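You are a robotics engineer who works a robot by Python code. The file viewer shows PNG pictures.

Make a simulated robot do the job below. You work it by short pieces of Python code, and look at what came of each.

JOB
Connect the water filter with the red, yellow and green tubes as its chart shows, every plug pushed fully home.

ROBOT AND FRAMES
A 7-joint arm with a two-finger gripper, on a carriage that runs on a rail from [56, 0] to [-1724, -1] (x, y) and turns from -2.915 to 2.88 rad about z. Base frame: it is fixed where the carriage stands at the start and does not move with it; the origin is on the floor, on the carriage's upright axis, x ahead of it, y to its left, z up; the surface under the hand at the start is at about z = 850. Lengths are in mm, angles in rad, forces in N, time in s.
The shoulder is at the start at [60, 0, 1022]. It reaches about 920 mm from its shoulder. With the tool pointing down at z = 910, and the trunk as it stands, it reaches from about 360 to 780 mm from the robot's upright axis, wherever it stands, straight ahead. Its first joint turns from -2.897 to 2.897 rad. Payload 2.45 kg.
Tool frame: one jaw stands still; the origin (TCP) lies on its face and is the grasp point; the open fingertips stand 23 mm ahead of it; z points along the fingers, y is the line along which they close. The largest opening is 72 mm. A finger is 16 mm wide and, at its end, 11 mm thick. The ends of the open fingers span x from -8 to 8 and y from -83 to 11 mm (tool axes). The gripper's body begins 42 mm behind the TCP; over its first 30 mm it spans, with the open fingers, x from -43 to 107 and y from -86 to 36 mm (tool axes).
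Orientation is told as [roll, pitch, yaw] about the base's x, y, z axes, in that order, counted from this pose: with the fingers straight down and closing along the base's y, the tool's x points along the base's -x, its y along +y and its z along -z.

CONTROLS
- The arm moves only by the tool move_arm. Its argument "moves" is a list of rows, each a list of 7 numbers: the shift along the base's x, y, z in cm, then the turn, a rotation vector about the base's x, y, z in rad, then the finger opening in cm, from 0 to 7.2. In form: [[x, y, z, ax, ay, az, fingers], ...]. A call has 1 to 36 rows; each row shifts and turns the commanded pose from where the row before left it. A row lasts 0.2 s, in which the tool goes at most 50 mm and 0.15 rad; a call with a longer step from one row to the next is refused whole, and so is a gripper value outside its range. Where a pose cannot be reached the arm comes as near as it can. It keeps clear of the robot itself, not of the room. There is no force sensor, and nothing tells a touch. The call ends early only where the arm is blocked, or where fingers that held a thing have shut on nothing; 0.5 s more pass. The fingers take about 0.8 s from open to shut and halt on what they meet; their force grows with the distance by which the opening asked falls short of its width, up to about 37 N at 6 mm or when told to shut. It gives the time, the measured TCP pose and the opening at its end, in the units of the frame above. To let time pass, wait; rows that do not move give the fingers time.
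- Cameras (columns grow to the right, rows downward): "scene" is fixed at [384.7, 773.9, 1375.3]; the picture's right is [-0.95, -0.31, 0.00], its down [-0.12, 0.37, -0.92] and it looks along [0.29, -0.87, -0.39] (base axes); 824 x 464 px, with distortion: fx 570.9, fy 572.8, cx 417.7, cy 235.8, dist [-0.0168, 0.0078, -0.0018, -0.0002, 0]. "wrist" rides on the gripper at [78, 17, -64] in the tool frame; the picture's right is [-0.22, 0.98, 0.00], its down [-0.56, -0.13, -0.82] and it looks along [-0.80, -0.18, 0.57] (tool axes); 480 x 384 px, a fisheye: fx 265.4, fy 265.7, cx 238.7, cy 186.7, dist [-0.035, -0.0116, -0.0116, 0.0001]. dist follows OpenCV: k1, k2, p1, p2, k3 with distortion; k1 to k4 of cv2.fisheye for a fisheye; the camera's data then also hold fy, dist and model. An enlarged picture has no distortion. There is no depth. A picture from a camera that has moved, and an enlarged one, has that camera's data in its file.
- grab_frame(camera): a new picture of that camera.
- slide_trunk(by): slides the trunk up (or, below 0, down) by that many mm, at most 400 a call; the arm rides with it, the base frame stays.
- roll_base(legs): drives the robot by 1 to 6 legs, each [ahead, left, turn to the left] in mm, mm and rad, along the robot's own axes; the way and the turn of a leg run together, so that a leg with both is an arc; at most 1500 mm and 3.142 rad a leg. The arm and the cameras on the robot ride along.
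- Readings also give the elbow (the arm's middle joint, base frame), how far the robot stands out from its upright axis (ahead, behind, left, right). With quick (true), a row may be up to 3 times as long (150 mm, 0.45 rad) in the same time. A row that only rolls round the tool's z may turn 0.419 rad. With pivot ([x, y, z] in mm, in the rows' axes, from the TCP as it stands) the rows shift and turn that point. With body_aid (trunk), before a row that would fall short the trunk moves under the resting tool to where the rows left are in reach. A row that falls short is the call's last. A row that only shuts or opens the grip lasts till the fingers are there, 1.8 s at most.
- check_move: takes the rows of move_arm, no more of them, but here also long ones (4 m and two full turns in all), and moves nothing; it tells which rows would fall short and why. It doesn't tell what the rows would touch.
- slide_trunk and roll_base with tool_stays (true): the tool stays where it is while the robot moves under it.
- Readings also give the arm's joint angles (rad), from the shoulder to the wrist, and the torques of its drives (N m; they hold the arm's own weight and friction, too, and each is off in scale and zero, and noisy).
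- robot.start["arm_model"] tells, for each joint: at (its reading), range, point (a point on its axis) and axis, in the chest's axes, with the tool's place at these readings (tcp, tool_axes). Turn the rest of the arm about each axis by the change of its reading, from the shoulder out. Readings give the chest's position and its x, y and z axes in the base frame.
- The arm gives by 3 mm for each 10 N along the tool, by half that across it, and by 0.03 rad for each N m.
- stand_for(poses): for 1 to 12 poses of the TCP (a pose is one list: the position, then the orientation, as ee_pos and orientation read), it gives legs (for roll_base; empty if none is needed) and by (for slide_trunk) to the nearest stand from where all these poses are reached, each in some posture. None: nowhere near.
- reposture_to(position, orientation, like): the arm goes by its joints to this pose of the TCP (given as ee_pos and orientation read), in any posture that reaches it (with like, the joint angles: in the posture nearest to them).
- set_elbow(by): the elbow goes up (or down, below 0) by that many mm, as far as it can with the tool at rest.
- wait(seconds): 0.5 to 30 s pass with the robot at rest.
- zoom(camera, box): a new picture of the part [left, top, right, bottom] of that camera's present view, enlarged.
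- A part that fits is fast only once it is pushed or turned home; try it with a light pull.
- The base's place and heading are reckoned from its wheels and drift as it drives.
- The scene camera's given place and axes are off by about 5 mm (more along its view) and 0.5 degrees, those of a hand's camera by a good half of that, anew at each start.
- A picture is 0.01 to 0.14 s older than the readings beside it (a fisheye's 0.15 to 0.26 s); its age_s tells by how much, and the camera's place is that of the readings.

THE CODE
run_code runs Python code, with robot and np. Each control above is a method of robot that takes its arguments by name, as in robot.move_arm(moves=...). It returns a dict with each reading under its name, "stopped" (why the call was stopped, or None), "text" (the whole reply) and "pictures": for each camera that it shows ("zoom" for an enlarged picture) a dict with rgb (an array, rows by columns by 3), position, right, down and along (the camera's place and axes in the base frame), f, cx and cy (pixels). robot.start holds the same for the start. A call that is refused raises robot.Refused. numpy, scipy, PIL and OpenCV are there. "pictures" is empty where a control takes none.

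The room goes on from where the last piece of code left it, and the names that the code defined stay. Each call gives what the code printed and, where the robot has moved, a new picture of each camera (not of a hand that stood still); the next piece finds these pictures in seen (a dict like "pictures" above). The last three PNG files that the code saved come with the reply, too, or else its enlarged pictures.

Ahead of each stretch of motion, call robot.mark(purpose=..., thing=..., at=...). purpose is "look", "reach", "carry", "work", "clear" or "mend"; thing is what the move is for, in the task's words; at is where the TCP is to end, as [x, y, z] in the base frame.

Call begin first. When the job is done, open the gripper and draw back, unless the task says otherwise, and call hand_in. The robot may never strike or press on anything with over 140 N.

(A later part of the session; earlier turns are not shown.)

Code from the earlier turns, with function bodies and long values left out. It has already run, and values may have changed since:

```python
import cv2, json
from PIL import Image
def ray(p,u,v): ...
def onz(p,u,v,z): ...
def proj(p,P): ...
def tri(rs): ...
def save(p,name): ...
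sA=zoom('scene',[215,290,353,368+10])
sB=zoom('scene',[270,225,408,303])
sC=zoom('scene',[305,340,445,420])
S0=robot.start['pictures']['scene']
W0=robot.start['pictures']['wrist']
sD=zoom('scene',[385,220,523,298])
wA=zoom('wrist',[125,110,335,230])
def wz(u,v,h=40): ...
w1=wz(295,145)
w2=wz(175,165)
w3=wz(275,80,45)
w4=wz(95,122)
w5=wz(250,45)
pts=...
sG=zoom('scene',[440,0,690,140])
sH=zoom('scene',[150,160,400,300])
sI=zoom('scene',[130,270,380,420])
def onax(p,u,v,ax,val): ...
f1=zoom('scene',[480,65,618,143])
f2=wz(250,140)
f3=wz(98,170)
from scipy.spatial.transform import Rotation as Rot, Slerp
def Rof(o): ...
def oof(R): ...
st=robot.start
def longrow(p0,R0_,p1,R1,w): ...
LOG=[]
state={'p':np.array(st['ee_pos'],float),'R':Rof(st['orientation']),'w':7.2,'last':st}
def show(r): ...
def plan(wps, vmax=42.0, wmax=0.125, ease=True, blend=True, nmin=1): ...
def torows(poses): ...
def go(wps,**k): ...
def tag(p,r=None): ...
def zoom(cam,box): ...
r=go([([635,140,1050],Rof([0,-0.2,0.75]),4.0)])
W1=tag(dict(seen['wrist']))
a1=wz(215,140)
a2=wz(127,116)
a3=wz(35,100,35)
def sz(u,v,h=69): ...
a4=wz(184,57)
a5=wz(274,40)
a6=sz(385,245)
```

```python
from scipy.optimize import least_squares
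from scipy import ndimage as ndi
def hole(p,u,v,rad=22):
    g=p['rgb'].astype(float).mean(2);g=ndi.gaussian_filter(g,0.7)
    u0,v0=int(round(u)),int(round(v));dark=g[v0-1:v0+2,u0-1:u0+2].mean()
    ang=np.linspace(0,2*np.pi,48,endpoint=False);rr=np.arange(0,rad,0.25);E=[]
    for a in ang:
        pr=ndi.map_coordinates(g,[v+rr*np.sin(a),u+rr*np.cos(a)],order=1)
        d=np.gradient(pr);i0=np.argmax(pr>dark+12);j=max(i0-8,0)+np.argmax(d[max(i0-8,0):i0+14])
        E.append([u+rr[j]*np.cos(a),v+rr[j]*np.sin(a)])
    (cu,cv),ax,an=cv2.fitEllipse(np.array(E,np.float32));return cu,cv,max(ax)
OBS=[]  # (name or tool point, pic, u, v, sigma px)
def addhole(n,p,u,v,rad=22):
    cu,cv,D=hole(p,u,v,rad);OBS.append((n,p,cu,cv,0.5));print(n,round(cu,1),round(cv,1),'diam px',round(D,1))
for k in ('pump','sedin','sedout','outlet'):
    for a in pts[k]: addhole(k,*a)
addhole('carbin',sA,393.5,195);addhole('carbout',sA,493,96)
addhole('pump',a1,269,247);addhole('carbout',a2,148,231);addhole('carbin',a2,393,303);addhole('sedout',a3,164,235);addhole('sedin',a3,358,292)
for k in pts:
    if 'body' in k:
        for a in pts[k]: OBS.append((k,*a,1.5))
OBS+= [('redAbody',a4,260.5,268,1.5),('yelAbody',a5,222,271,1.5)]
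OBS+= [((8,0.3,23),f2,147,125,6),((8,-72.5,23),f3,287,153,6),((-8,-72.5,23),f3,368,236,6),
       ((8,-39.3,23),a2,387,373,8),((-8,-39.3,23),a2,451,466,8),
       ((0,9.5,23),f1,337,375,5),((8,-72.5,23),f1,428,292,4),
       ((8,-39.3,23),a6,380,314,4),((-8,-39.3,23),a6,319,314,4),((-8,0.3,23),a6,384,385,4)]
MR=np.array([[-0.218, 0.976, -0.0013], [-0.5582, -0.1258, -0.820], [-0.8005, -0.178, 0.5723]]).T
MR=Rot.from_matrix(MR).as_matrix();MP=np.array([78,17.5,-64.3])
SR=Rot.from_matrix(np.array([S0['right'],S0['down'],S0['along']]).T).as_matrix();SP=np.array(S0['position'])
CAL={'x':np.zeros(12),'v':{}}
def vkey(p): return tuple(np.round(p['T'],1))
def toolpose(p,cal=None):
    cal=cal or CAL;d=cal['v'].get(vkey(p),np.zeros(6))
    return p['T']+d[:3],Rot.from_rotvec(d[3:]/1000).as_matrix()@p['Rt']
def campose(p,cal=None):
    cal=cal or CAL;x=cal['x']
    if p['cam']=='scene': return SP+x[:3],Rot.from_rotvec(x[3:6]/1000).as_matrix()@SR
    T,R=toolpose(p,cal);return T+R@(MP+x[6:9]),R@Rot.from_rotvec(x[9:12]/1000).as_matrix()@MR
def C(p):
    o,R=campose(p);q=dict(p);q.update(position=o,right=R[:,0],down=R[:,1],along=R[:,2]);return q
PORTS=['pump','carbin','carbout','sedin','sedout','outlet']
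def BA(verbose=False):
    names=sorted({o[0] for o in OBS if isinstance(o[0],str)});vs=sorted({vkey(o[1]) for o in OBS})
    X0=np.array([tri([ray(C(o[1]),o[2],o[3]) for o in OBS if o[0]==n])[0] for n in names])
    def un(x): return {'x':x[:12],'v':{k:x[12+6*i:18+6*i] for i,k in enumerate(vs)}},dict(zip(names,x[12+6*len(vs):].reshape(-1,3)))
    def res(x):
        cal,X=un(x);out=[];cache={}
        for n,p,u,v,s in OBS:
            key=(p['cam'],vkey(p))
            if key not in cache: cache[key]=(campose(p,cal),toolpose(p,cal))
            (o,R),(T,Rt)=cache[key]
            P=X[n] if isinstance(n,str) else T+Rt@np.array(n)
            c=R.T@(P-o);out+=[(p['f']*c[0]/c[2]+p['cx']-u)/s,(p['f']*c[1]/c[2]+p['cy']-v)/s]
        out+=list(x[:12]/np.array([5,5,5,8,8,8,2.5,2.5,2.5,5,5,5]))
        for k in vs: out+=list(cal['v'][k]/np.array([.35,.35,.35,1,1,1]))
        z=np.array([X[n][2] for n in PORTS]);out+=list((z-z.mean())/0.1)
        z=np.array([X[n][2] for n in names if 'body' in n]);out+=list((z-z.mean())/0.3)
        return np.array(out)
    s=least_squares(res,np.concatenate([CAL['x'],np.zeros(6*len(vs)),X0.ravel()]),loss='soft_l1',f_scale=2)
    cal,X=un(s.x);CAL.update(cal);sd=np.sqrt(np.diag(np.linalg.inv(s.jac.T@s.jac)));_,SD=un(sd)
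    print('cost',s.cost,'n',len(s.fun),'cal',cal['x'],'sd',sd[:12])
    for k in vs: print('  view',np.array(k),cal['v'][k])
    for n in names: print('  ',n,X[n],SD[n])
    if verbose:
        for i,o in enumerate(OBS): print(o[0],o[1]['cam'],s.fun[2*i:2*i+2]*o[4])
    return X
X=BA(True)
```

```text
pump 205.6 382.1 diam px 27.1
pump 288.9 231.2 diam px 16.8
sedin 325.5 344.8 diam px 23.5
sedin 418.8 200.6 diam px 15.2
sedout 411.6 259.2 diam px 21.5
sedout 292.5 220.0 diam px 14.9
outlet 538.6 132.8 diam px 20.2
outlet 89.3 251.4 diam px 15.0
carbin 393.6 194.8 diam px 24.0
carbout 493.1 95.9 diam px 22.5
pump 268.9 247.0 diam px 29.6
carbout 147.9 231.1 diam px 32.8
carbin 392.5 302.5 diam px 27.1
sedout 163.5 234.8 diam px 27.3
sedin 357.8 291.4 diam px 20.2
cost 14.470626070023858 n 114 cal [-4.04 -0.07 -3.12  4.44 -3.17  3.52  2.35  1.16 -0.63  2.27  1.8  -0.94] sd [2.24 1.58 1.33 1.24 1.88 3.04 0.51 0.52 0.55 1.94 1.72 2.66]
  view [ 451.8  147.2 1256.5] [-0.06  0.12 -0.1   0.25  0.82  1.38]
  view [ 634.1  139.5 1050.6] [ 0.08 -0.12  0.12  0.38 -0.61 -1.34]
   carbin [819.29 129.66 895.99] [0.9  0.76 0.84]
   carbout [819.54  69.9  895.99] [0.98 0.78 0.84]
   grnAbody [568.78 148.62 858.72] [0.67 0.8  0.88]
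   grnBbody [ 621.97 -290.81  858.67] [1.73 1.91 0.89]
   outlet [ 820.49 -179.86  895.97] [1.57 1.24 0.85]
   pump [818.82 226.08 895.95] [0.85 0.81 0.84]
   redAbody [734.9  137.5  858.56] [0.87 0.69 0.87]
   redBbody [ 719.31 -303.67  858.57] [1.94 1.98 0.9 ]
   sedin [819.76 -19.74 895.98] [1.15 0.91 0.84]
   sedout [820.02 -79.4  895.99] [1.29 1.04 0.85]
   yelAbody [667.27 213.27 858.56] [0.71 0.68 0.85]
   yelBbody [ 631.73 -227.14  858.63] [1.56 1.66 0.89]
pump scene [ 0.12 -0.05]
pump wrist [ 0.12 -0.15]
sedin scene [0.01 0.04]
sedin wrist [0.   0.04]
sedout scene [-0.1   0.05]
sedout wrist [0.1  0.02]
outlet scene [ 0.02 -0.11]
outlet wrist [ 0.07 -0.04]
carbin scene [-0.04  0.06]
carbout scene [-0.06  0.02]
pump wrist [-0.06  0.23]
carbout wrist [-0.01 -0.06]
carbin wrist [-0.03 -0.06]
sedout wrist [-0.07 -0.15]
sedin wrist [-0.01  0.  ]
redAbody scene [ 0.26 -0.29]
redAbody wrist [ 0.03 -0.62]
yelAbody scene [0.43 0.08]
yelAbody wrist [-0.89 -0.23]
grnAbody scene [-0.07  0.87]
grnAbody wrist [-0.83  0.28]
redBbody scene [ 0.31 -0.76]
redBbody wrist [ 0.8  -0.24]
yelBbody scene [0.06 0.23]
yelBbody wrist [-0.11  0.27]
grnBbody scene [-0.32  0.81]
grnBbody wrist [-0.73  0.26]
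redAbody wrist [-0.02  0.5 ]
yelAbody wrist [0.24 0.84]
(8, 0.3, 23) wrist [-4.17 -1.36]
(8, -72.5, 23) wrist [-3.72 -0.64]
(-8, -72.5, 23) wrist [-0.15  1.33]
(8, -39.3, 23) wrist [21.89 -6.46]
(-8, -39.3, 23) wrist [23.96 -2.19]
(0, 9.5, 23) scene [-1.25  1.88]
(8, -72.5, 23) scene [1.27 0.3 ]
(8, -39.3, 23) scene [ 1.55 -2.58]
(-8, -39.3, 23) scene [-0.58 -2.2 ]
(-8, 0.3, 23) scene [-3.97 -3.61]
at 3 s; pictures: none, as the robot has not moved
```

```python
OBS=[((o[0][0],-40.4,23),)+o[1:] if (not isinstance(o[0],str) and abs(o[0][1]+39.3)<.1) else o for o in OBS]
X=BA()
DIM=dict(r=9.,L=30.,c=1.5,rp=3.5,lp=16.,cp=1.2,rc=5.,lc=8.)
ANG=np.linspace(0,2*np.pi,90,endpoint=False)
def parts(c,a,D):
    a=a/np.linalg.norm(a);e1=np.cross(a,[0,0,1.]);e1/=np.linalg.norm(e1);e2=np.cross(a,e1)
    circ=np.outer(np.cos(ANG),e1)+np.outer(np.sin(ANG),e2);h=D['L']/2
    def mk(pr): return np.concatenate([c+s*a+r*circ for s,r in pr])
    return {'body':mk([(-h,D['r']-D['c']),(-h+D['c'],D['r']),(h-D['c'],D['r']),(h,D['r']-D['c'])]),
            'pin':mk([(h,D['rp']),(h+D['lp']-D['cp'],D['rp']),(h+D['lp'],D['rp']-D['cp'])]),
            'col':mk([(-h,D['rc']),(-h-D['lc'],D.get('rc2',D['rc']))])}
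def pj(q,P):
    P=np.atleast_2d(P)-q['position'];z=P@q['along'];return np.stack([q['f']*(P@q['right'])/z+q['cx'],q['f']*(P@q['down'])/z+q['cy']],1)
def axis(yaw,el): return np.array([np.cos(yaw)*np.cos(el),np.sin(yaw)*np.cos(el),np.sin(el)])
def fingerhulls(q,w):
    T,R=toolpose(q);out=[]
    for y0,sg in ((0,1),(-w,-1)):
        B=[(x*hw,y0+sg*y,z) for x in(-1,1) for z,hw,t in((23.3,8.3,11.5),(0,9,15),(-44,9.5,19)) for y in(-0.3,t)]
        out.append(cv2.convexHull(pj(q,T+np.array(B)@R.T).astype(np.float32)))
    return out
def edges(q,c,a,D,sr,w=None,use=('body','pin','col'),step=4,skip=None):
    PP={k:pj(q,v) for k,v in parts(c,a,D).items()};H={k:cv2.convexHull(v.astype(np.float32)) for k,v in PP.items()}
    FH=fingerhulls(q,w) if w else []
    lab=cv2.cvtColor(q['rgb'],cv2.COLOR_RGB2LAB).astype(float);lab=ndi.gaussian_filter(lab,(0.8,0.8,0));out=[]
    for k in use:
        h=H[k][:,0].astype(float);cen=h.mean(0);h=np.vstack([h,h[:1]]);sl=np.linalg.norm(np.diff(h,axis=0),axis=1);cs=np.concatenate([[0],np.cumsum(sl)])
        wt=np.array([0.35,1.5,1.5]) if k=='body' else np.array([0.6,1.5,1.5])
        for s in np.arange(0,cs[-1],step):
            i=np.searchsorted(cs,s,'right')-1;t=(h[i+1]-h[i])/sl[i];m=h[i]+t*(s-cs[i]);n=np.array([t[1],-t[0]]);n=n if n@(m-cen)>0 else -n
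            if not(sr<m[0]<lab.shape[1]-sr and sr<m[1]<lab.shape[0]-sr): continue
            if any(cv2.pointPolygonTest(H[j],(float(m[0]),float(m[1])),True)>-3 for j in H if j!=k): continue
            if any(cv2.pointPolygonTest(f,(float(m[0]),float(m[1])),True)>-3 for f in FH): continue
            if skip and skip(q,k,m): continue
            rr=np.arange(-sr,sr+.01,0.25)
            pr=np.stack([np.mean([ndi.map_coordinates(lab[...,ch],[m[1]+rr*n[1]+o*t[1],m[0]+rr*n[0]+o*t[0]],order=1) for o in(-1.5,0,1.5)],0) for ch in range(3)],1)
            g=np.linalg.norm(ndi.gaussian_filter1d(pr,3,axis=0,order=1,mode='nearest')*wt,axis=1);j=np.argmax(g)
            if 1<j<len(rr)-2 and g[j]>0.4: out.append((k,m+rr[j]*n,n))
    return out
def fitplug(pics,c,yaw,el=0.,free=(),zprior=None,elprior=None,w=None,srs=(14,9,5,4),use=('body','pin','col'),name='fit.png',extra=None,skip=None):
    qs=[C(p) for p in pics];x=np.array(list(c)+[yaw,el]+[DIM[k] for k in free],float)
    def un(x): D=dict(DIM);D.update(zip(free,x[5:]));return x[:3],axis(x[3],x[4]),D
    for sr in srs:
        E=[edges(q,*un(x),sr,w,use,skip=skip) for q in qs]
        def res(x):
            PT=parts(*un(x));out=[]
            for q,e in zip(qs,E):
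                for k in PT:
                    ee=[a for a in e if a[0]==k]
                    if not ee: continue
                    N=np.array([a[2] for a in ee]);M=np.array([a[1] for a in ee]);out+=list((pj(q,PT[k])@N.T).max(0)-(N*M).sum(1))
            pri=[]
            if zprior: pri.append((x[2]-zprior[0])/zprior[1])
            if elprior: pri.append((x[4]-elprior[0])/elprior[1])
            if extra: pri+=list(extra(x))
            out=np.array(out);out=np.sign(out)*np.sqrt(np.log1p((out/(sr/4))**2))*(sr/4)
            return np.concatenate([out,4*np.array(pri)])
        s=least_squares(res,x,x_scale=[1,1,1,.05,.05]+[1]*len(free));x=s.x
    ims=[]
    for q,e in zip(qs,E):
        PT={k:pj(q,v) for k,v in parts(*un(x)).items()};A=np.vstack(list(PT.values()));cen=(A.min(0)+A.max(0))/2;hh=(A.max(0)-A.min(0)).max()/2+25;sc=220/hh
        Mx=np.array([[sc,0,220-sc*cen[0]],[0,sc,220-sc*cen[1]]]);im=cv2.warpAffine(q['rgb'],Mx,(440,440),flags=cv2.INTER_CUBIC);im=np.clip(im*1.3,0,255).astype(np.uint8)
        for v in PT.values(): cv2.polylines(im,[np.round(cv2.convexHull(((v-cen)*sc+220).astype(np.float32))*16).astype(np.int32)],True,(0,255,255),1,cv2.LINE_AA,4)
        for a in e: cv2.circle(im,tuple(np.round((a[1]-cen)*sc+220).astype(int).tolist()),1,(255,0,255),-1)
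        ims.append(im)
    save(np.hstack(ims),name)
    print('plug',x[:3],'yaw %.3f el %.3f'%(x[3],x[4]),dict(zip(free,np.round(x[5:],2))),'rms %.2f'%np.sqrt(np.mean(s.fun**2)),[len(e) for e in E])
    return x
DIM['rc2']=5.
fr=('r','L','c','rp','lp','cp','rc','lc','rc2')
xr=fitplug([sC,a4,w3],X['redAbody'],1.48,free=fr,name='f1.png')
xy=fitplug([sC,a5,w3],X['yelAbody'],1.48,free=fr,name='f2.png')
```

```text
cost 11.572820497435403 n 114 cal [-4.3  -0.13 -3.1   4.35 -3.33  4.    2.37  1.04 -0.63  2.53  1.55 -1.36] sd [2.24 1.58 1.33 1.24 1.88 3.05 0.5  0.51 0.55 1.95 1.72 2.66]
  view [ 451.8  147.2 1256.5] [-0.05  0.13 -0.08  0.32  0.84  1.36]
  view [ 634.1  139.5 1050.6] [ 0.07 -0.13  0.09  0.35 -0.69 -1.33]
   carbin [819.51 129.64 896.03] [0.89 0.76 0.84]
   carbout [819.79  69.87 896.03] [0.97 0.78 0.84]
   grnAbody [568.93 148.5  858.72] [0.67 0.8  0.88]
   grnBbody [ 622.37 -291.09  858.67] [1.73 1.9  0.89]
   outlet [ 820.89 -180.01  896.01] [1.57 1.24 0.84]
   pump [818.99 226.08 895.99] [0.85 0.81 0.84]
   redAbody [735.1  137.44 858.57] [0.87 0.69 0.86]
   redBbody [ 719.75 -303.94  858.57] [1.94 1.98 0.9 ]
   sedin [820.07 -19.81 896.02] [1.14 0.9  0.84]
   sedout [820.36 -79.5  896.03] [1.29 1.04 0.85]
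   yelAbody [667.41 213.19 858.56] [0.71 0.68 0.85]
   yelBbody [ 632.09 -227.39  858.63] [1.56 1.66 0.89]
plug [735.23 137.57 858.73] yaw 1.536 el -0.001 {'r': np.float64(7.38), 'L': np.float64(27.34), 'c': np.float64(1.24), 'rp': np.float64(1.94), 'lp': np.float64(12.8), 'cp': np.float64(-0.9), 'rc': np.float64(3.8), 'lc': np.float64(8.03), 'rc2': np.float64(4.4)} rms 0.55 [91, 129, 58]
plug [667.49 213.2  858.91] yaw 1.488 el -0.001 {'r': np.float64(7.41), 'L': np.float64(27.22), 'c': np.float64(1.12), 'rp': np.float64(2.22), 'lp': np.float64(13.21), 'cp': np.float64(-0.38), 'rc': np.float64(-4.16), 'lc': np.float64(8.59), 'rc2': np.float64(4.05)} rms 0.41 [104, 108, 65]
at 3 s; pictures: f1.png, f2.png
```

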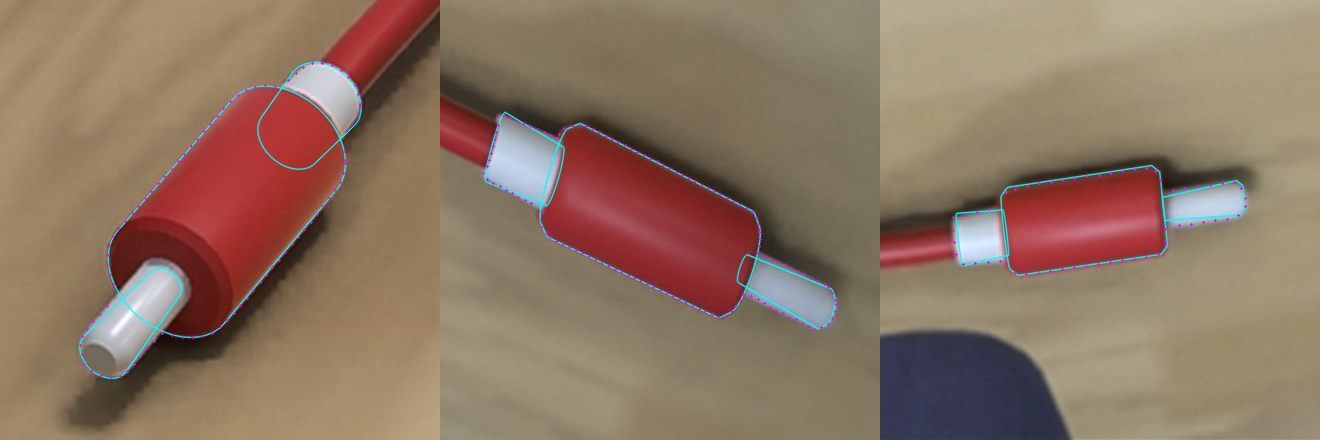

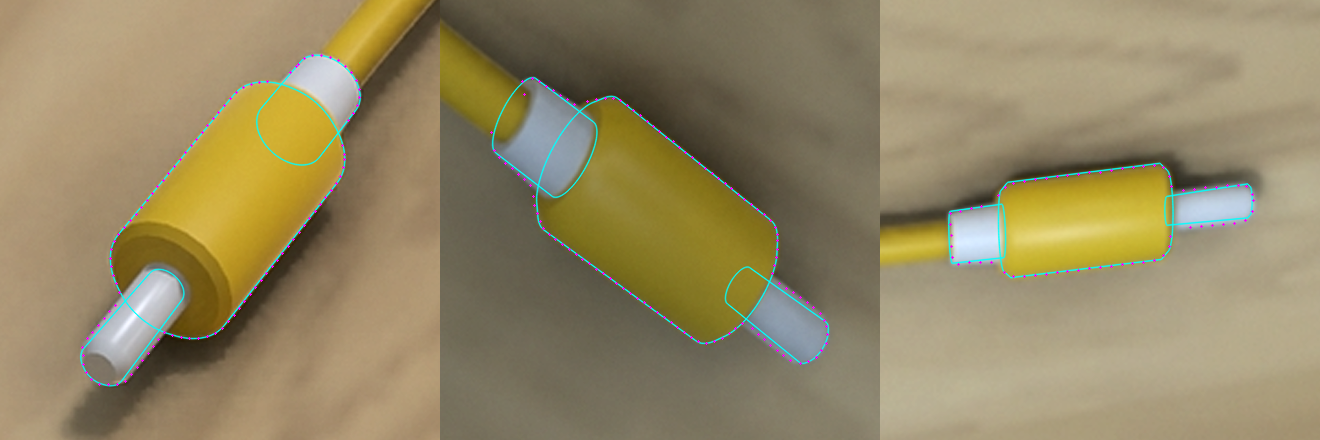

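```python
DIM.update(r=7.4,L=27.3,c=1.2,rp=2.9,lp=13.5,cp=0.9,rc=4.2,lc=8.2);DIM.pop('rc2')
xr=fitplug([sC,a4,w3],xr[:3],xr[3],free=('rp','lp','rc','lc'),srs=(6,4,4),name='/tmp/f1.png')
xy=fitplug([sC,a5,w3],xy[:3],xy[3],free=('rp','lp','rc','lc'),srs=(6,4,4),name='/tmp/f1.png')
for n,(p,u,v) in {'pump':(a1,269,247),'cout':(a2,148,231)}.items():
    q=C(p);P=X['pump' if n=='pump' else 'carbout'];print(hole(p,u,v)[2]*((P-q['position'])@q['along'])/q['f'])
tag(wA,st);wA['cam']='wrist'
print('tap tip',tri([ray(C(sH),670,102),ray(C(wA),45,324)]),'tap base',tri([ray(C(sH),585,195),ray(C(w2),139,421)]))
print('white top',tri([ray(C(sH),490,52),ray(C(wA),165,380)]))
TH=0.27; Z0=18.7; BACK=2.0
def grasp(c,yaw,gap=1.5,up=0.):
    R=Rof([0,-TH,yaw]);return np.array(c,float)-BACK*axis(yaw,0)-R@np.array([0,-(7.4+gap),Z0])+[0,0,up],R
def boxpts(x,y,z): return np.array([(a,b,c) for a in np.linspace(*x,4) for b in np.linspace(*y,7) for c in np.linspace(*z,4)])
HAND=np.vstack([boxpts((-23,23),(-86,36),(-42,-80)),boxpts((-43,-23),(-60,25),(-43,-84)),boxpts((-38,38),(-38,38),(-80,-112)),boxpts((68,107),(0,36),(-56,-95)),boxpts((-9,9),(-40,14),(-42,23))])
def clearance(poses):
    m=1e9
    for p,R,w in poses:
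        P=p+HAND@R.T
        d=np.linalg.norm(np.maximum(np.maximum(np.array([819,-220,850])-P,P-np.array([925,268,938])),0),axis=1).min()
        for y,top in((226,1010),(100,1085),(-50,1085)):
            d=min(d,np.hypot(np.maximum(np.hypot(P[:,0]-871,P[:,1]-y)-35,0),np.maximum(P[:,2]-top,0)).min())
        d=min(d,np.linalg.norm(np.maximum(np.maximum(np.array([822,-187,1012])-P,P-np.array([895,-173,1065])),0),axis=1).min())
        m=min(m,d)
    return round(m,1)
p,R=grasp(xr[:3],xr[3],gap=5,up=32)
print(p,clearance(plan([(p,R,2.7)],vmax=8,wmax=.03)))
r=go([(p,R,2.7)],vmax=36)
```

```text
plug [735.19 137.59 858.8 ] yaw 1.535 el 0.001 {'rp': np.float64(2.99), 'lp': np.float64(13.66), 'rc': np.float64(4.24), 'lc': np.float64(8.19)} rms 0.41 [89, 125, 55]
plug [667.5 213.2 858.9] yaw 1.490 el -0.000 {'rp': np.float64(2.96), 'lp': np.float64(13.64), 'rc': np.float64(4.19), 'lc': np.float64(8.47)} rms 0.37 [103, 107, 62]
7.020515644082611
8.282673937450909
tap tip (array([ 831.05, -180.9 , 1014.19]), [0.48, 0.48]) tap base (array([ 890.58, -180.71,  946.59]), [1.1, 1.1])
white top (array([ 869.  ,  -48.5 , 1078.96]), [1.5, 1.5])
[722.54 131.06 908.82] 12.8
stopped None | t 5.4 pos [721.4, 129.6, 908.1] ori [0.0, -0.27, 1.533] w 27.9
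   q [0.279, 1.023, 0.796, 1.354, -0.791, 1.086, -1.337] tau [-1.43, -28.48, 6.49, -6.27, 0.1, -0.37, -0.16] chest [50.3, -0.4, 1022.3]
   rows 8 cmd [722.54 131.06 908.82] err [-1.14 -1.46 -0.72] rot err mrad [ 0.    0.   -1.64]
at 5 s; pictures: scene, wrist, f1.png
```

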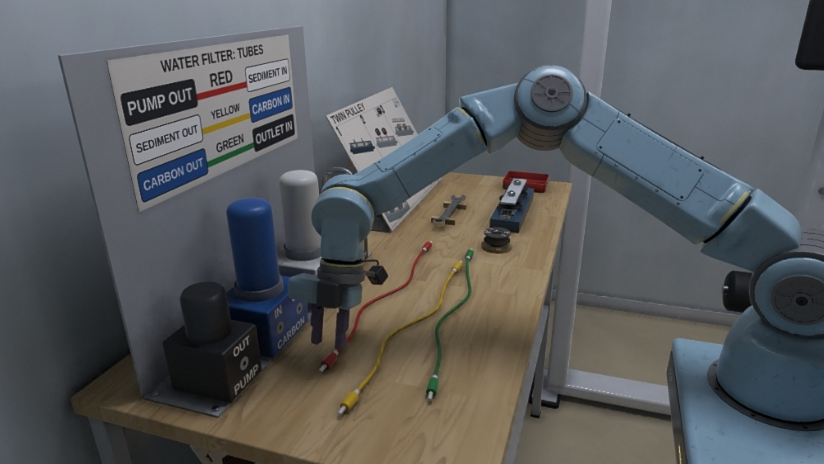

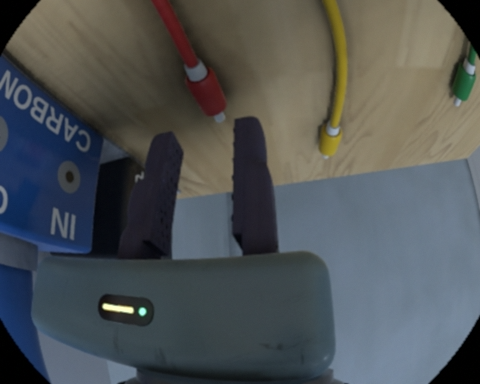

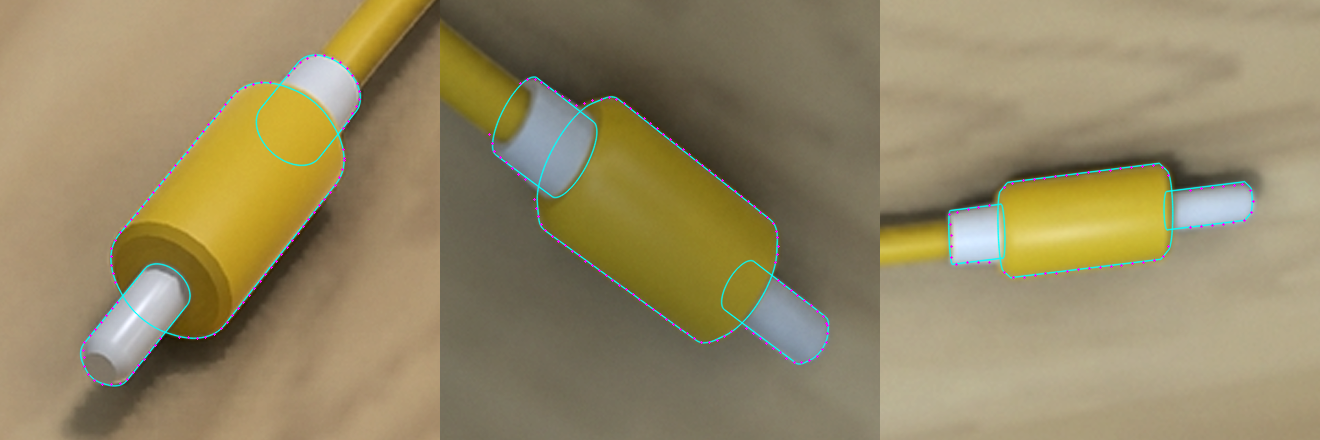

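```python
DIM.update(rp=2.98,lp=13.65,rc=4.22,lc=8.3)
def cur(cam):
    p=dict(robot.grab_frame(camera=cam)['pictures'][cam]);p['cam']=cam;return tag(p)
def wzP(P,h=40):
    q=dict(W0);tag(q);u,v=proj(C(q),P)[0];u=np.clip(u,h,480-h);v=np.clip(v,h,384-h);return wz(u,v,h)
def szP(P,h=69):
    u,v=proj(C(S0),P)[0];return sz(u,v,h)
b1=wzP(xr[:3],45);b2=wzP(xy[:3]);b3=wzP(X['carbin']);b4=szP(xr[:3]+[0,0,25])
print(pj(C(b3),X['carbin']),pj(C(b1),xr[:3]),pj(C(b2),xy[:3]))
x1=fitplug([b1],xr[:3],xr[3],zprior=(858.8,.3),elprior=(0,.002),name='/tmp/a.png');x2=fitplug([b2],xy[:3],xy[3],zprior=(858.8,.3),elprior=(0,.002),name='/tmp/b.png')
print(pj(C(b1),x1[:3]),pj(C(b2),x2[:3]))
save(np.hstack([np.array(Image.open('/tmp/a.png')),np.array(Image.open('/tmp/b.png'))]),'ab.png');save(b3,'b3.png');save(b4,'b4.png')
T,R=toolpose(b4);print(pj(C(b4),T+np.array([(-8,.3,23),(-8,-27.4,23),(8,-27.4,23)])@R.T))
```

```text
[[281.78 244.84]] [[253.49 265.99]] [[214.54 258.94]]
plug [736.17 135.16 858.43] yaw 1.529 el -0.001 {} rms 0.87 [201]
plug [669.27 209.73 858.64] yaw 1.494 el -0.000 {} rms 0.68 [123]
[[237.64 251.06]] [[203.66 248.05]]
[[449.51 237.74]
 [351.8  215.88]
 [383.19 197.68]]
at 5 s; pictures: ab.png, b3.png, b4.png
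```

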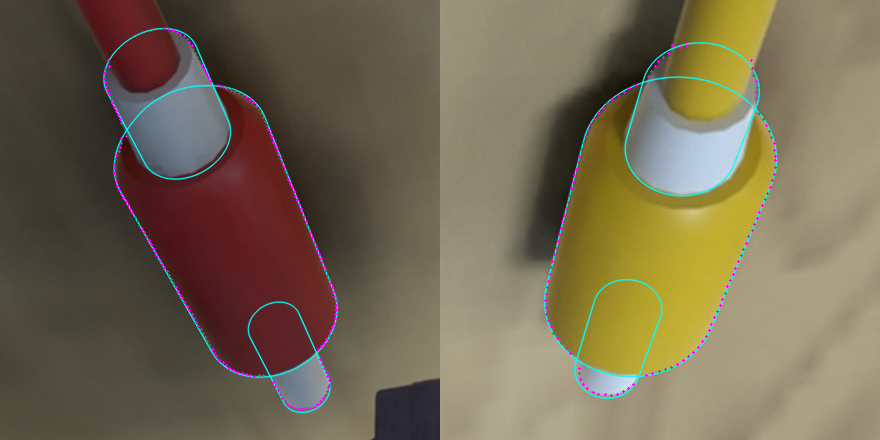

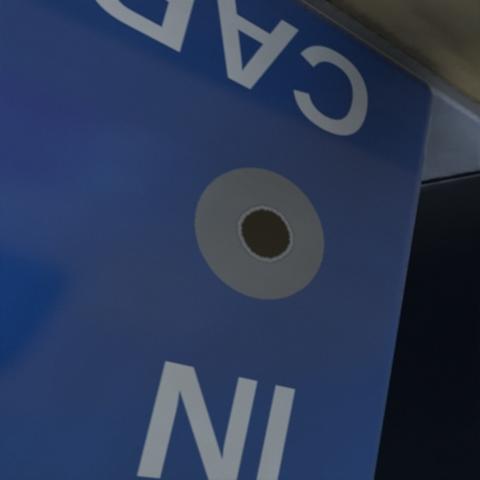

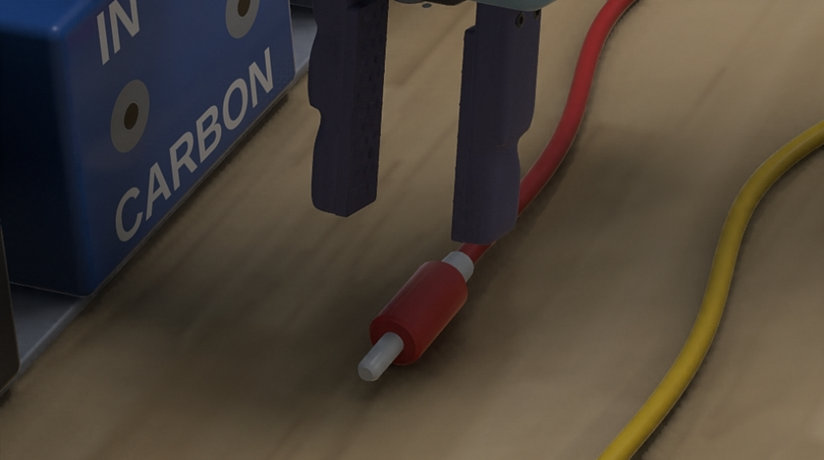

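```python
addhole('carbin',b3,266,233,40)
OBS=[o for o in OBS if o[0] not in('redAbody','yelAbody')]
for n,x0,pp in(('redAbody',xr,(sC,a4,w3)),('yelAbody',xy,(sC,a5,w3))):
    for p_ in pp:
        xx=fitplug([p_],x0[:3],x0[3],zprior=(858.8,.3),elprior=(0,.002),srs=(5,4),name='/tmp/a.png');OBS.append((n,p_,*pj(C(p_),xx[:3])[0],0.7))
OBS+=[('redAbody',b1,237.64,251.06,1.),('yelAbody',b2,203.66,248.05,1.),((-8,.3,23),b4,451,240,3),((-8,-27.4,23),b4,346,217,6),((8,-27.4,23),b4,377,199,6)]
X=BA(True)
```

```text
carbin 265.3 233.3 diam px 51.8
plug [735.13 137.66 858.8 ] yaw 1.534 el 0.000 {} rms 0.29 [89]
plug [735.2  137.65 858.79] yaw 1.535 el 0.000 {} rms 0.43 [125]
plug [735.44 137.44 858.8 ] yaw 1.535 el -0.000 {} rms 0.32 [55]
plug [667.52 213.07 858.8 ] yaw 1.491 el -0.000 {} rms 0.33 [103]
plug [667.55 213.23 858.81] yaw 1.489 el 0.000 {} rms 0.39 [106]
plug [667.76 213.23 858.8 ] yaw 1.490 el 0.000 {} rms 0.26 [62]
cost 19.05317349898216 n 132 cal [-3.25  1.9  -2.94  3.76 -3.48  2.06  2.46  1.44 -0.91  3.77  1.84  0.55] sd [2.   1.16 1.2  1.04 1.44 2.7  0.4  0.44 0.4  1.6  1.23 2.35]
  view [ 451.8  147.2 1256.5] [-0.12  0.17  0.08  0.37  0.54  0.88]
  view [ 634.1  139.5 1050.6] [ 0.55 -0.81 -0.35  0.02 -0.56 -1.84]
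  view [721.4 129.6 908.1] [-0.33  0.42  0.27  0.07 -0.09  0.47]
   carbin [820.85 128.39 895.02] [0.56 0.58 0.5 ]
   carbout [821.03  68.4  895.05] [0.64 0.61 0.51]
   grnAbody [569.35 148.02 857.84] [0.51 0.68 0.58]
   grnBbody [ 622.18 -293.48  857.81] [1.48 1.6  0.6 ]
   outlet [ 821.78 -182.61  895.03] [1.25 0.94 0.52]
   pump [820.44 225.21 894.99] [0.53 0.6  0.51]
   redAbody [736.18 136.62 857.75] [0.47 0.49 0.51]
   redBbody [ 719.9  -306.59  857.72] [1.65 1.69 0.6 ]
   sedin [821.18 -21.69 895.03] [0.82 0.68 0.52]
   sedout [821.4  -81.72 895.04] [0.97 0.77 0.52]
   yelAbody [668.45 212.58 857.77] [0.41 0.48 0.5 ]
   yelBbody [ 632.05 -229.49  857.77] [1.33 1.4  0.6 ]
pump scene [ 0.19 -0.04]
pump wrist [ 0.25 -0.03]
sedin scene [0.   0.07]
sedin wrist [-0.12  0.09]
sedout scene [-0.07  0.01]
sedout wrist [-0.15  0.07]
outlet scene [-0.02 -0.06]
outlet wrist [ 0.01 -0.07]
carbin scene [-0.08  0.13]
carbout scene [-0.11  0.08]
pump wrist [-0.09  0.21]
carbout wrist [-0.03 -0.11]
carbin wrist [-0.19 -0.15]
sedout wrist [ 0.11 -0.17]
sedin wrist [ 0.07 -0.03]
grnAbody scene [0.11 0.66]
grnAbody wrist [-0.49  0.44]
redBbody scene [ 0.43 -0.91]
redBbody wrist [ 1.03 -0.19]
yelBbody scene [0.24 0.09]
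yelBbody wrist [0.13 0.4 ]
grnBbody scene [-0.11  0.64]
grnBbody wrist [-0.47  0.39]
(8, 0.3, 23) wrist [-4.18 -2.55]
(8, -72.5, 23) wrist [-1.38 -1.67]
(-8, -72.5, 23) wrist [1.86 0.1 ]
(8, -40.4, 23) wrist [13.84 -5.8 ]
(-8, -40.4, 23) wrist [16.58 -2.03]
(0, 9.5, 23) scene [-0.3   2.18]
(8, -72.5, 23) scene [1.47 1.07]
(8, -40.4, 23) scene [ 1.15 -3.85]
(-8, -40.4, 23) scene [-0.69 -3.46]
(-8, 0.3, 23) scene [-2.42 -3.32]
carbin wrist [0.03 0.12]
redAbody scene [-0.   -0.15]
redAbody wrist [-0.14  0.16]
redAbody wrist [ 0.36 -0.37]
yelAbody scene [-0.18  0.11]
yelAbody wrist [-0.32  0.18]
yelAbody wrist [-0.02 -0.27]
redAbody wrist [ 0.06 -0.1 ]
yelAbody wrist [0.43 0.04]
(-8, 0.3, 23) scene [ 0.6  -2.52]
(-8, -27.4, 23) scene [ 7.81 -1.21]
(8, -27.4, 23) scene [ 8.01 -1.39]
at 5 s; pictures: a.png
```

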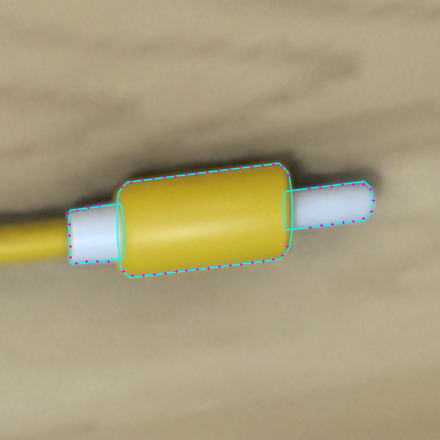

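```python
OBS=[o for o in OBS if isinstance(o[0],str) or o[0][1] not in(-40.4,-27.4)]
X=BA()
OFF=np.array([-1.0,-1.1,-0.2])
p,R=grasp(X['redAbody'],1.533,gap=1.3)
r=go([(p-OFF+[-1,0,12],R,2.7),(p-OFF,R,2.7)],vmax=14)
def grip(w):
    r=robot.move_arm(moves=[[0,0,0,0,0,0,w]]);state.update(w=w,last=r);show(r);LOG.append(r);return r
c0=szP(X['redAbody']+[0,0,10])
r=grip(0.0)
c1=szP(X['redAbody']+[0,0,10]);c2=wzP(X['redAbody'],50)
```

```text
cost 12.195004070278987 n 120 cal [-3.81  2.04 -2.9   4.   -3.88  2.89  2.44  0.88 -0.76  3.09  1.64 -0.53] sd [2.03 1.17 1.2  1.06 1.45 2.8  0.42 0.47 0.46 1.63 1.24 2.46]
  view [ 451.8  147.2 1256.5] [-0.1   0.19  0.08  0.27  0.38  0.92]
  view [ 634.1  139.5 1050.6] [ 0.54 -0.73 -0.26  0.12 -0.36 -1.7 ]
  view [721.4 129.6 908.1] [-0.34  0.35  0.18 -0.01 -0.18  0.42]
   carbin [821.34 128.57 894.76] [0.59 0.61 0.55]
   carbout [821.55  68.55 894.79] [0.68 0.64 0.56]
   grnAbody [569.65 148.03 857.52] [0.53 0.68 0.62]
   grnBbody [ 622.83 -293.41  857.5 ] [1.55 1.61 0.63]
   outlet [ 822.43 -182.45  894.77] [1.32 0.97 0.56]
   pump [820.84 225.47 894.75] [0.54 0.64 0.55]
   redAbody [736.62 136.74 857.44] [0.5  0.51 0.55]
   redBbody [ 720.61 -306.47  857.41] [1.72 1.7  0.63]
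   sedin [821.75 -21.56 894.77] [0.88 0.71 0.56]
   sedout [822.   -81.57 894.78] [1.03 0.79 0.56]
   yelAbody [668.75 212.71 857.47] [0.42 0.49 0.54]
   yelBbody [ 632.66 -229.43  857.46] [1.39 1.41 0.63]
stopped None | t 7.2 pos [728.7, 130.3, 875.4] ori [-0.001, -0.268, 1.535] w 24.9
   q [0.262, 1.079, 0.77, 1.333, -0.799, 1.04, -1.328] tau [-1.58, -28.55, 7.06, -6.17, 0.18, -0.36, -0.05] chest [50.3, -0.4, 1022.3]
   rows 4 cmd [728.66 131.18 875.66] err [ 0.04 -0.88 -0.26] rot err mrad [-2.03 -0.89  1.73]
stopped None | t 8.0 pos [728.7, 130.3, 875.4] ori [-0.001, -0.268, 1.535] w 13.2
   q [0.262, 1.079, 0.77, 1.333, -0.799, 1.04, -1.328] tau [-1.3, -28.58, 6.58, -5.91, 0.17, -0.35, -0.06] chest [50.3, -0.4, 1022.3]
at 8 s; pictures: scene, wrist, 041_zoom.png, 043_zoom.png, 044_zoom.png
```

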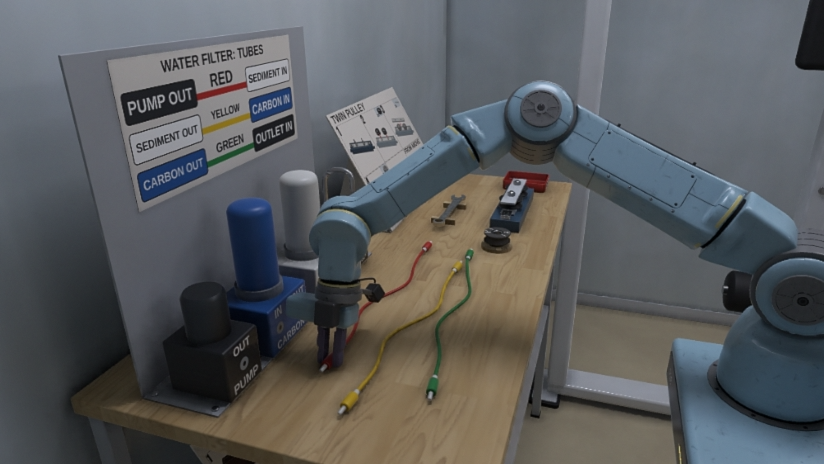

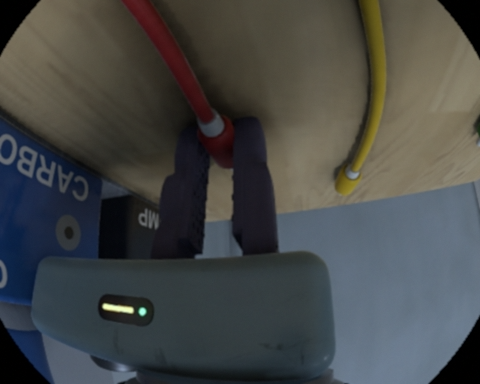

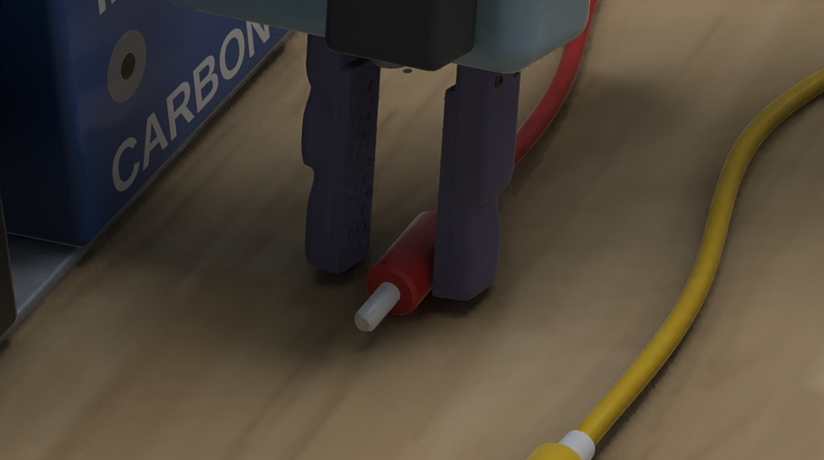

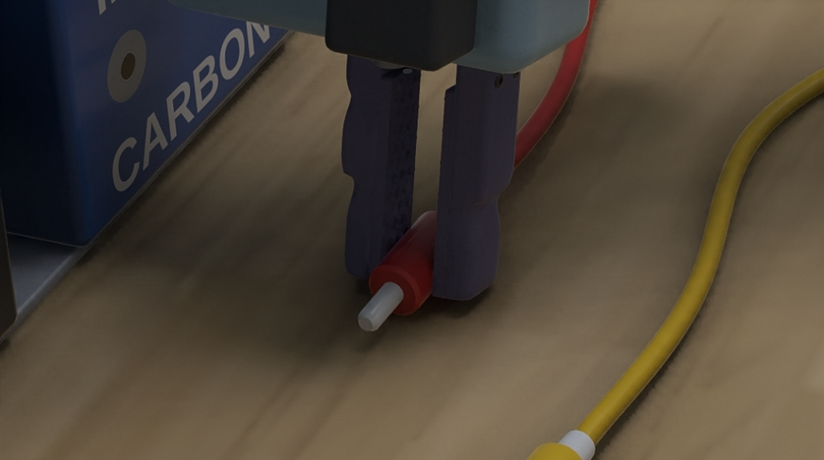

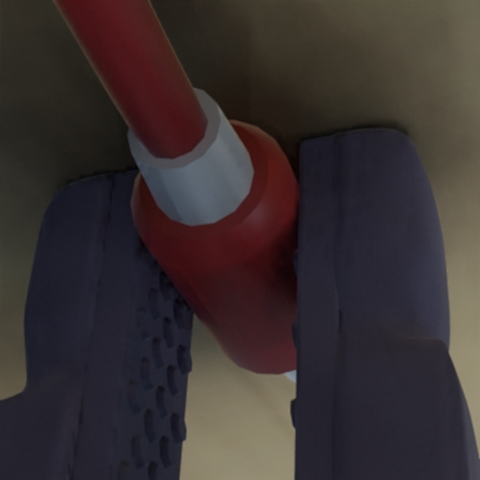

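```python
def inhand(x,p):
    T,R=toolpose(p);c=R.T@(x[:3]-T);a=R.T@axis(x[3],x[4]);print('in hand',c,'axis',np.round(a,4).tolist(),'tilt %.3f'%np.arctan2(a[2],-a[0]));return c,a
xg=fitplug([c1,c2],X['redAbody']+[-.5,0,0],1.533,w=14,srs=(10,6,4),name='g.png')
hc,ha=inhand(xg,c1)
def hold(c,yaw,hc_=None,tilt=None):
    R=Rof([0,-(TH if tilt is None else tilt),yaw]);return (np.array(c,float)-R@(hc if hc_ is None else hc_)-OFF,R,0.0)
OFF=np.array([-0.5,-1.0,-0.2])
TIP=DIM['L']/2+DIM['lp']
pp=X['pump']
wps=[hold([734,143,885],1.5),hold([735,180,902],1.0),hold([750,216,900],0.35),hold([772,pp[1],pp[2]+1],0.004),hold(pp-[TIP+5,0,0],0.004)]
print(clearance(plan(wps,vmax=8,wmax=.03)),clearance(plan(wps,vmax=8,wmax=.03)[4:]))
robot.mark(purpose='carry',thing='red tube plug to PUMP OUT',at=wps[-1][0].tolist())
r=go(wps,vmax=22,wmax=0.13)
d1=szP(pp-[20,0,0]);d2=wzP(pp-[TIP+5,0,0],50)
```

```text
plug [736.4  137.11 857.66] yaw 1.558 el 0.015 {} rms 0.91 [32, 68]
in hand [-2.13 -7.43 18.99] axis [-0.9679, 0.0228, 0.2502] tilt 0.253
4.2 9.8
stopped None | t 11.4 pos [781.5, 232.6, 911.3] ori [0.0, -0.271, 0.006] w 13.2
   q [-0.257, 1.012, 0.223, 1.068, -0.642, 0.99, 0.304] tau [-0.79, -31.24, 2.22, -7.78, -0.14, -0.45, 0.01] chest [50.3, -0.4, 1022.3]
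   rows 15 cmd [781.89 233.87 912.68] err [-0.39 -1.27 -1.38] rot err mrad [ 0. -1.  2.]
at 12 s; pictures: scene, wrist, g.png
```

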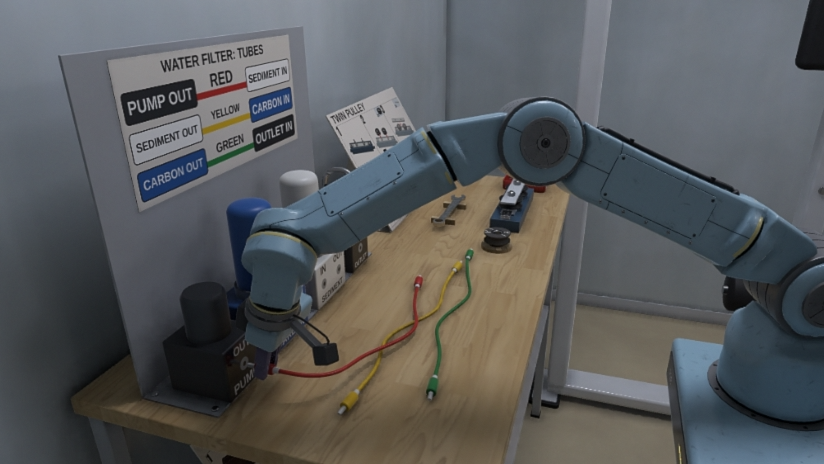

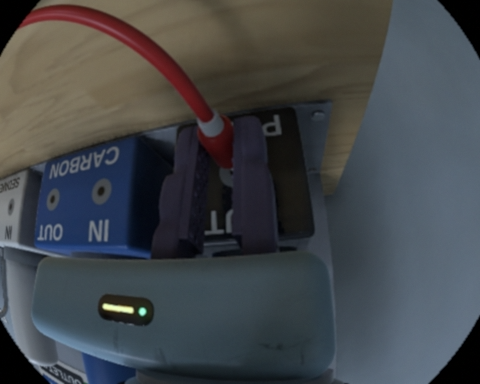

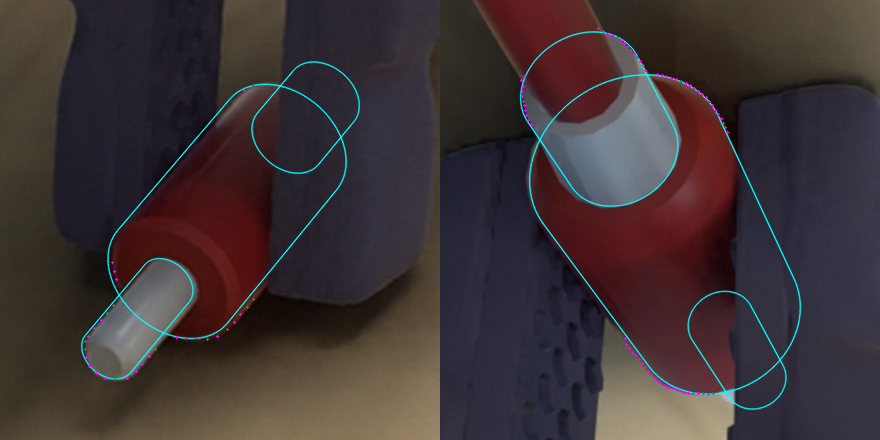

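```python
def fingerhulls(q,w):
    T,R=toolpose(q);out=[];cy=(R.T@(q['position']-T))[1]
    for y0,sg in ((0,1),(-w,-1)):
        if (cy-y0)*sg<0: continue
        B=[(x*hw,y0+sg*y,z) for x in(-1,1) for z,hw,t in((23.3,8.3,11.5),(0,9,15),(-44,9.5,19)) for y in(-0.3,t)]
        out.append(cv2.convexHull(pj(q,T+np.array(B)@R.T).astype(np.float32)))
    return out
def seeports(names):
    ims=[]
    for n in names:
        p=wzP(X[n]);q=C(p);u,v=pj(q,X[n])[0];rad=3.2*q['f']/((X[n]-q['position'])@q['along'])
        g=ndi.gaussian_filter(p['rgb'].astype(float).mean(2),3);U,V=np.meshgrid(np.arange(g.shape[1]),np.arange(g.shape[0]))
        g2=ndi.gaussian_filter(g,rad*.4)-ndi.gaussian_filter(g,rad*1.1);g2[np.hypot(U-u,V-v)>rad*1.1]=1e3;j=np.unravel_index(np.argmin(g2),g.shape)
        cu,cv,D=hole(p,j[1],j[0],rad*2);addhole(n,p,cu,cv,rad*2);print('   predicted',u,v)
        im=np.clip(p['rgb']*1.4,0,255).astype(np.uint8);cv2.drawMarker(im,(int(round(OBS[-1][2])),int(round(OBS[-1][3]))),(0,255,0),0,10);ims.append(im)
    save(np.hstack(ims),'ports.png')
xg=fitplug([c1,c2],X['redAbody']+[-.5,0,0],1.533,w=14,srs=(10,6,4),name='/tmp/g.png');inhand(xg,c1)
seeports(['carbin','carbout']);X=BA()
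T,R=toolpose(d1);xd=fitplug([d1,d2],T+R@hc,0.006,w=14,srs=(10,6,4),name='g.png');hc,ha=inhand(xd,d1)
print('tip-port',xd[:3]+TIP*axis(*xd[3:5])-X['pump'])
def bright(p,k=1.6): return np.clip(p['rgb']*k,0,255).astype(np.uint8)
def both(a,b,name='both.png',k=1.6):
    A=bright(a,k);B=bright(b,k);h=min(len(A),len(B));save(np.hstack([A[:h],B[:h]]),name)
both(d1,d2)
```

```text
plug [736.39 136.4  858.02] yaw 1.549 el 0.006 {} rms 0.98 [54, 115]
in hand [-1.54 -7.45 18.45] axis [-0.9659, 0.0143, 0.2586] tilt 0.262
carbin 264.6 232.5 diam px 48.7
   predicted 270.7210634827933 236.3227854826968
carbout 290.3 226.7 diam px 31.7
   predicted 292.9361753012606 229.49985130215342
cost 14.402024665823829 n 130 cal [-3.56  1.8  -3.42  3.48 -3.6   2.47  2.45  1.28 -0.9   3.94  2.14  0.29] sd [1.79 1.12 1.14 0.98 1.39 2.46 0.38 0.38 0.44 1.39 1.16 2.13]
  view [ 451.8  147.2 1256.5] [-0.13  0.17  0.03  0.26  0.46  0.91]
  view [ 634.1  139.5 1050.6] [ 0.46 -0.91 -0.43  0.12 -0.16 -1.69]
  view [721.4 129.6 908.1] [-0.47  0.22  0.03  0.07  0.13  0.37]
  view [781.5 232.6 911.3] [ 0.15  0.18  0.36 -0.4  -0.12  0.02]
   carbin [820.88 128.2  894.74] [0.39 0.48 0.47]
   carbout [821.23  68.22 894.71] [0.46 0.53 0.49]
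   grnAbody [569.37 147.79 857.52] [0.49 0.65 0.55]
   grnBbody [ 622.44 -294.03  857.49] [1.34 1.47 0.57]
   outlet [ 822.06 -182.97  894.71] [1.04 0.83 0.49]
   pump [820.48 225.09 894.68] [0.44 0.48 0.48]
   redAbody [736.22 136.44 857.44] [0.37 0.41 0.47]
   redBbody [ 720.22 -307.1   857.39] [1.47 1.57 0.57]
   sedin [821.37 -21.94 894.72] [0.64 0.61 0.49]
   sedout [821.63 -82.02 894.73] [0.78 0.67 0.49]
   yelAbody [668.45 212.41 857.45] [0.37 0.41 0.46]
   yelBbody [ 632.29 -229.96  857.45] [1.2  1.3  0.57]
plug [787.46 225.72 894.68] yaw 0.009 el -0.003 {} rms 0.60 [50, 115]
in hand [-1.01 -7.09 17.91] axis [-0.9626, 0.0025, 0.2708] tilt 0.274
tip-port [-5.71  0.86 -0.09]
at 12 s; pictures: ports.png, g.png, both.png
```

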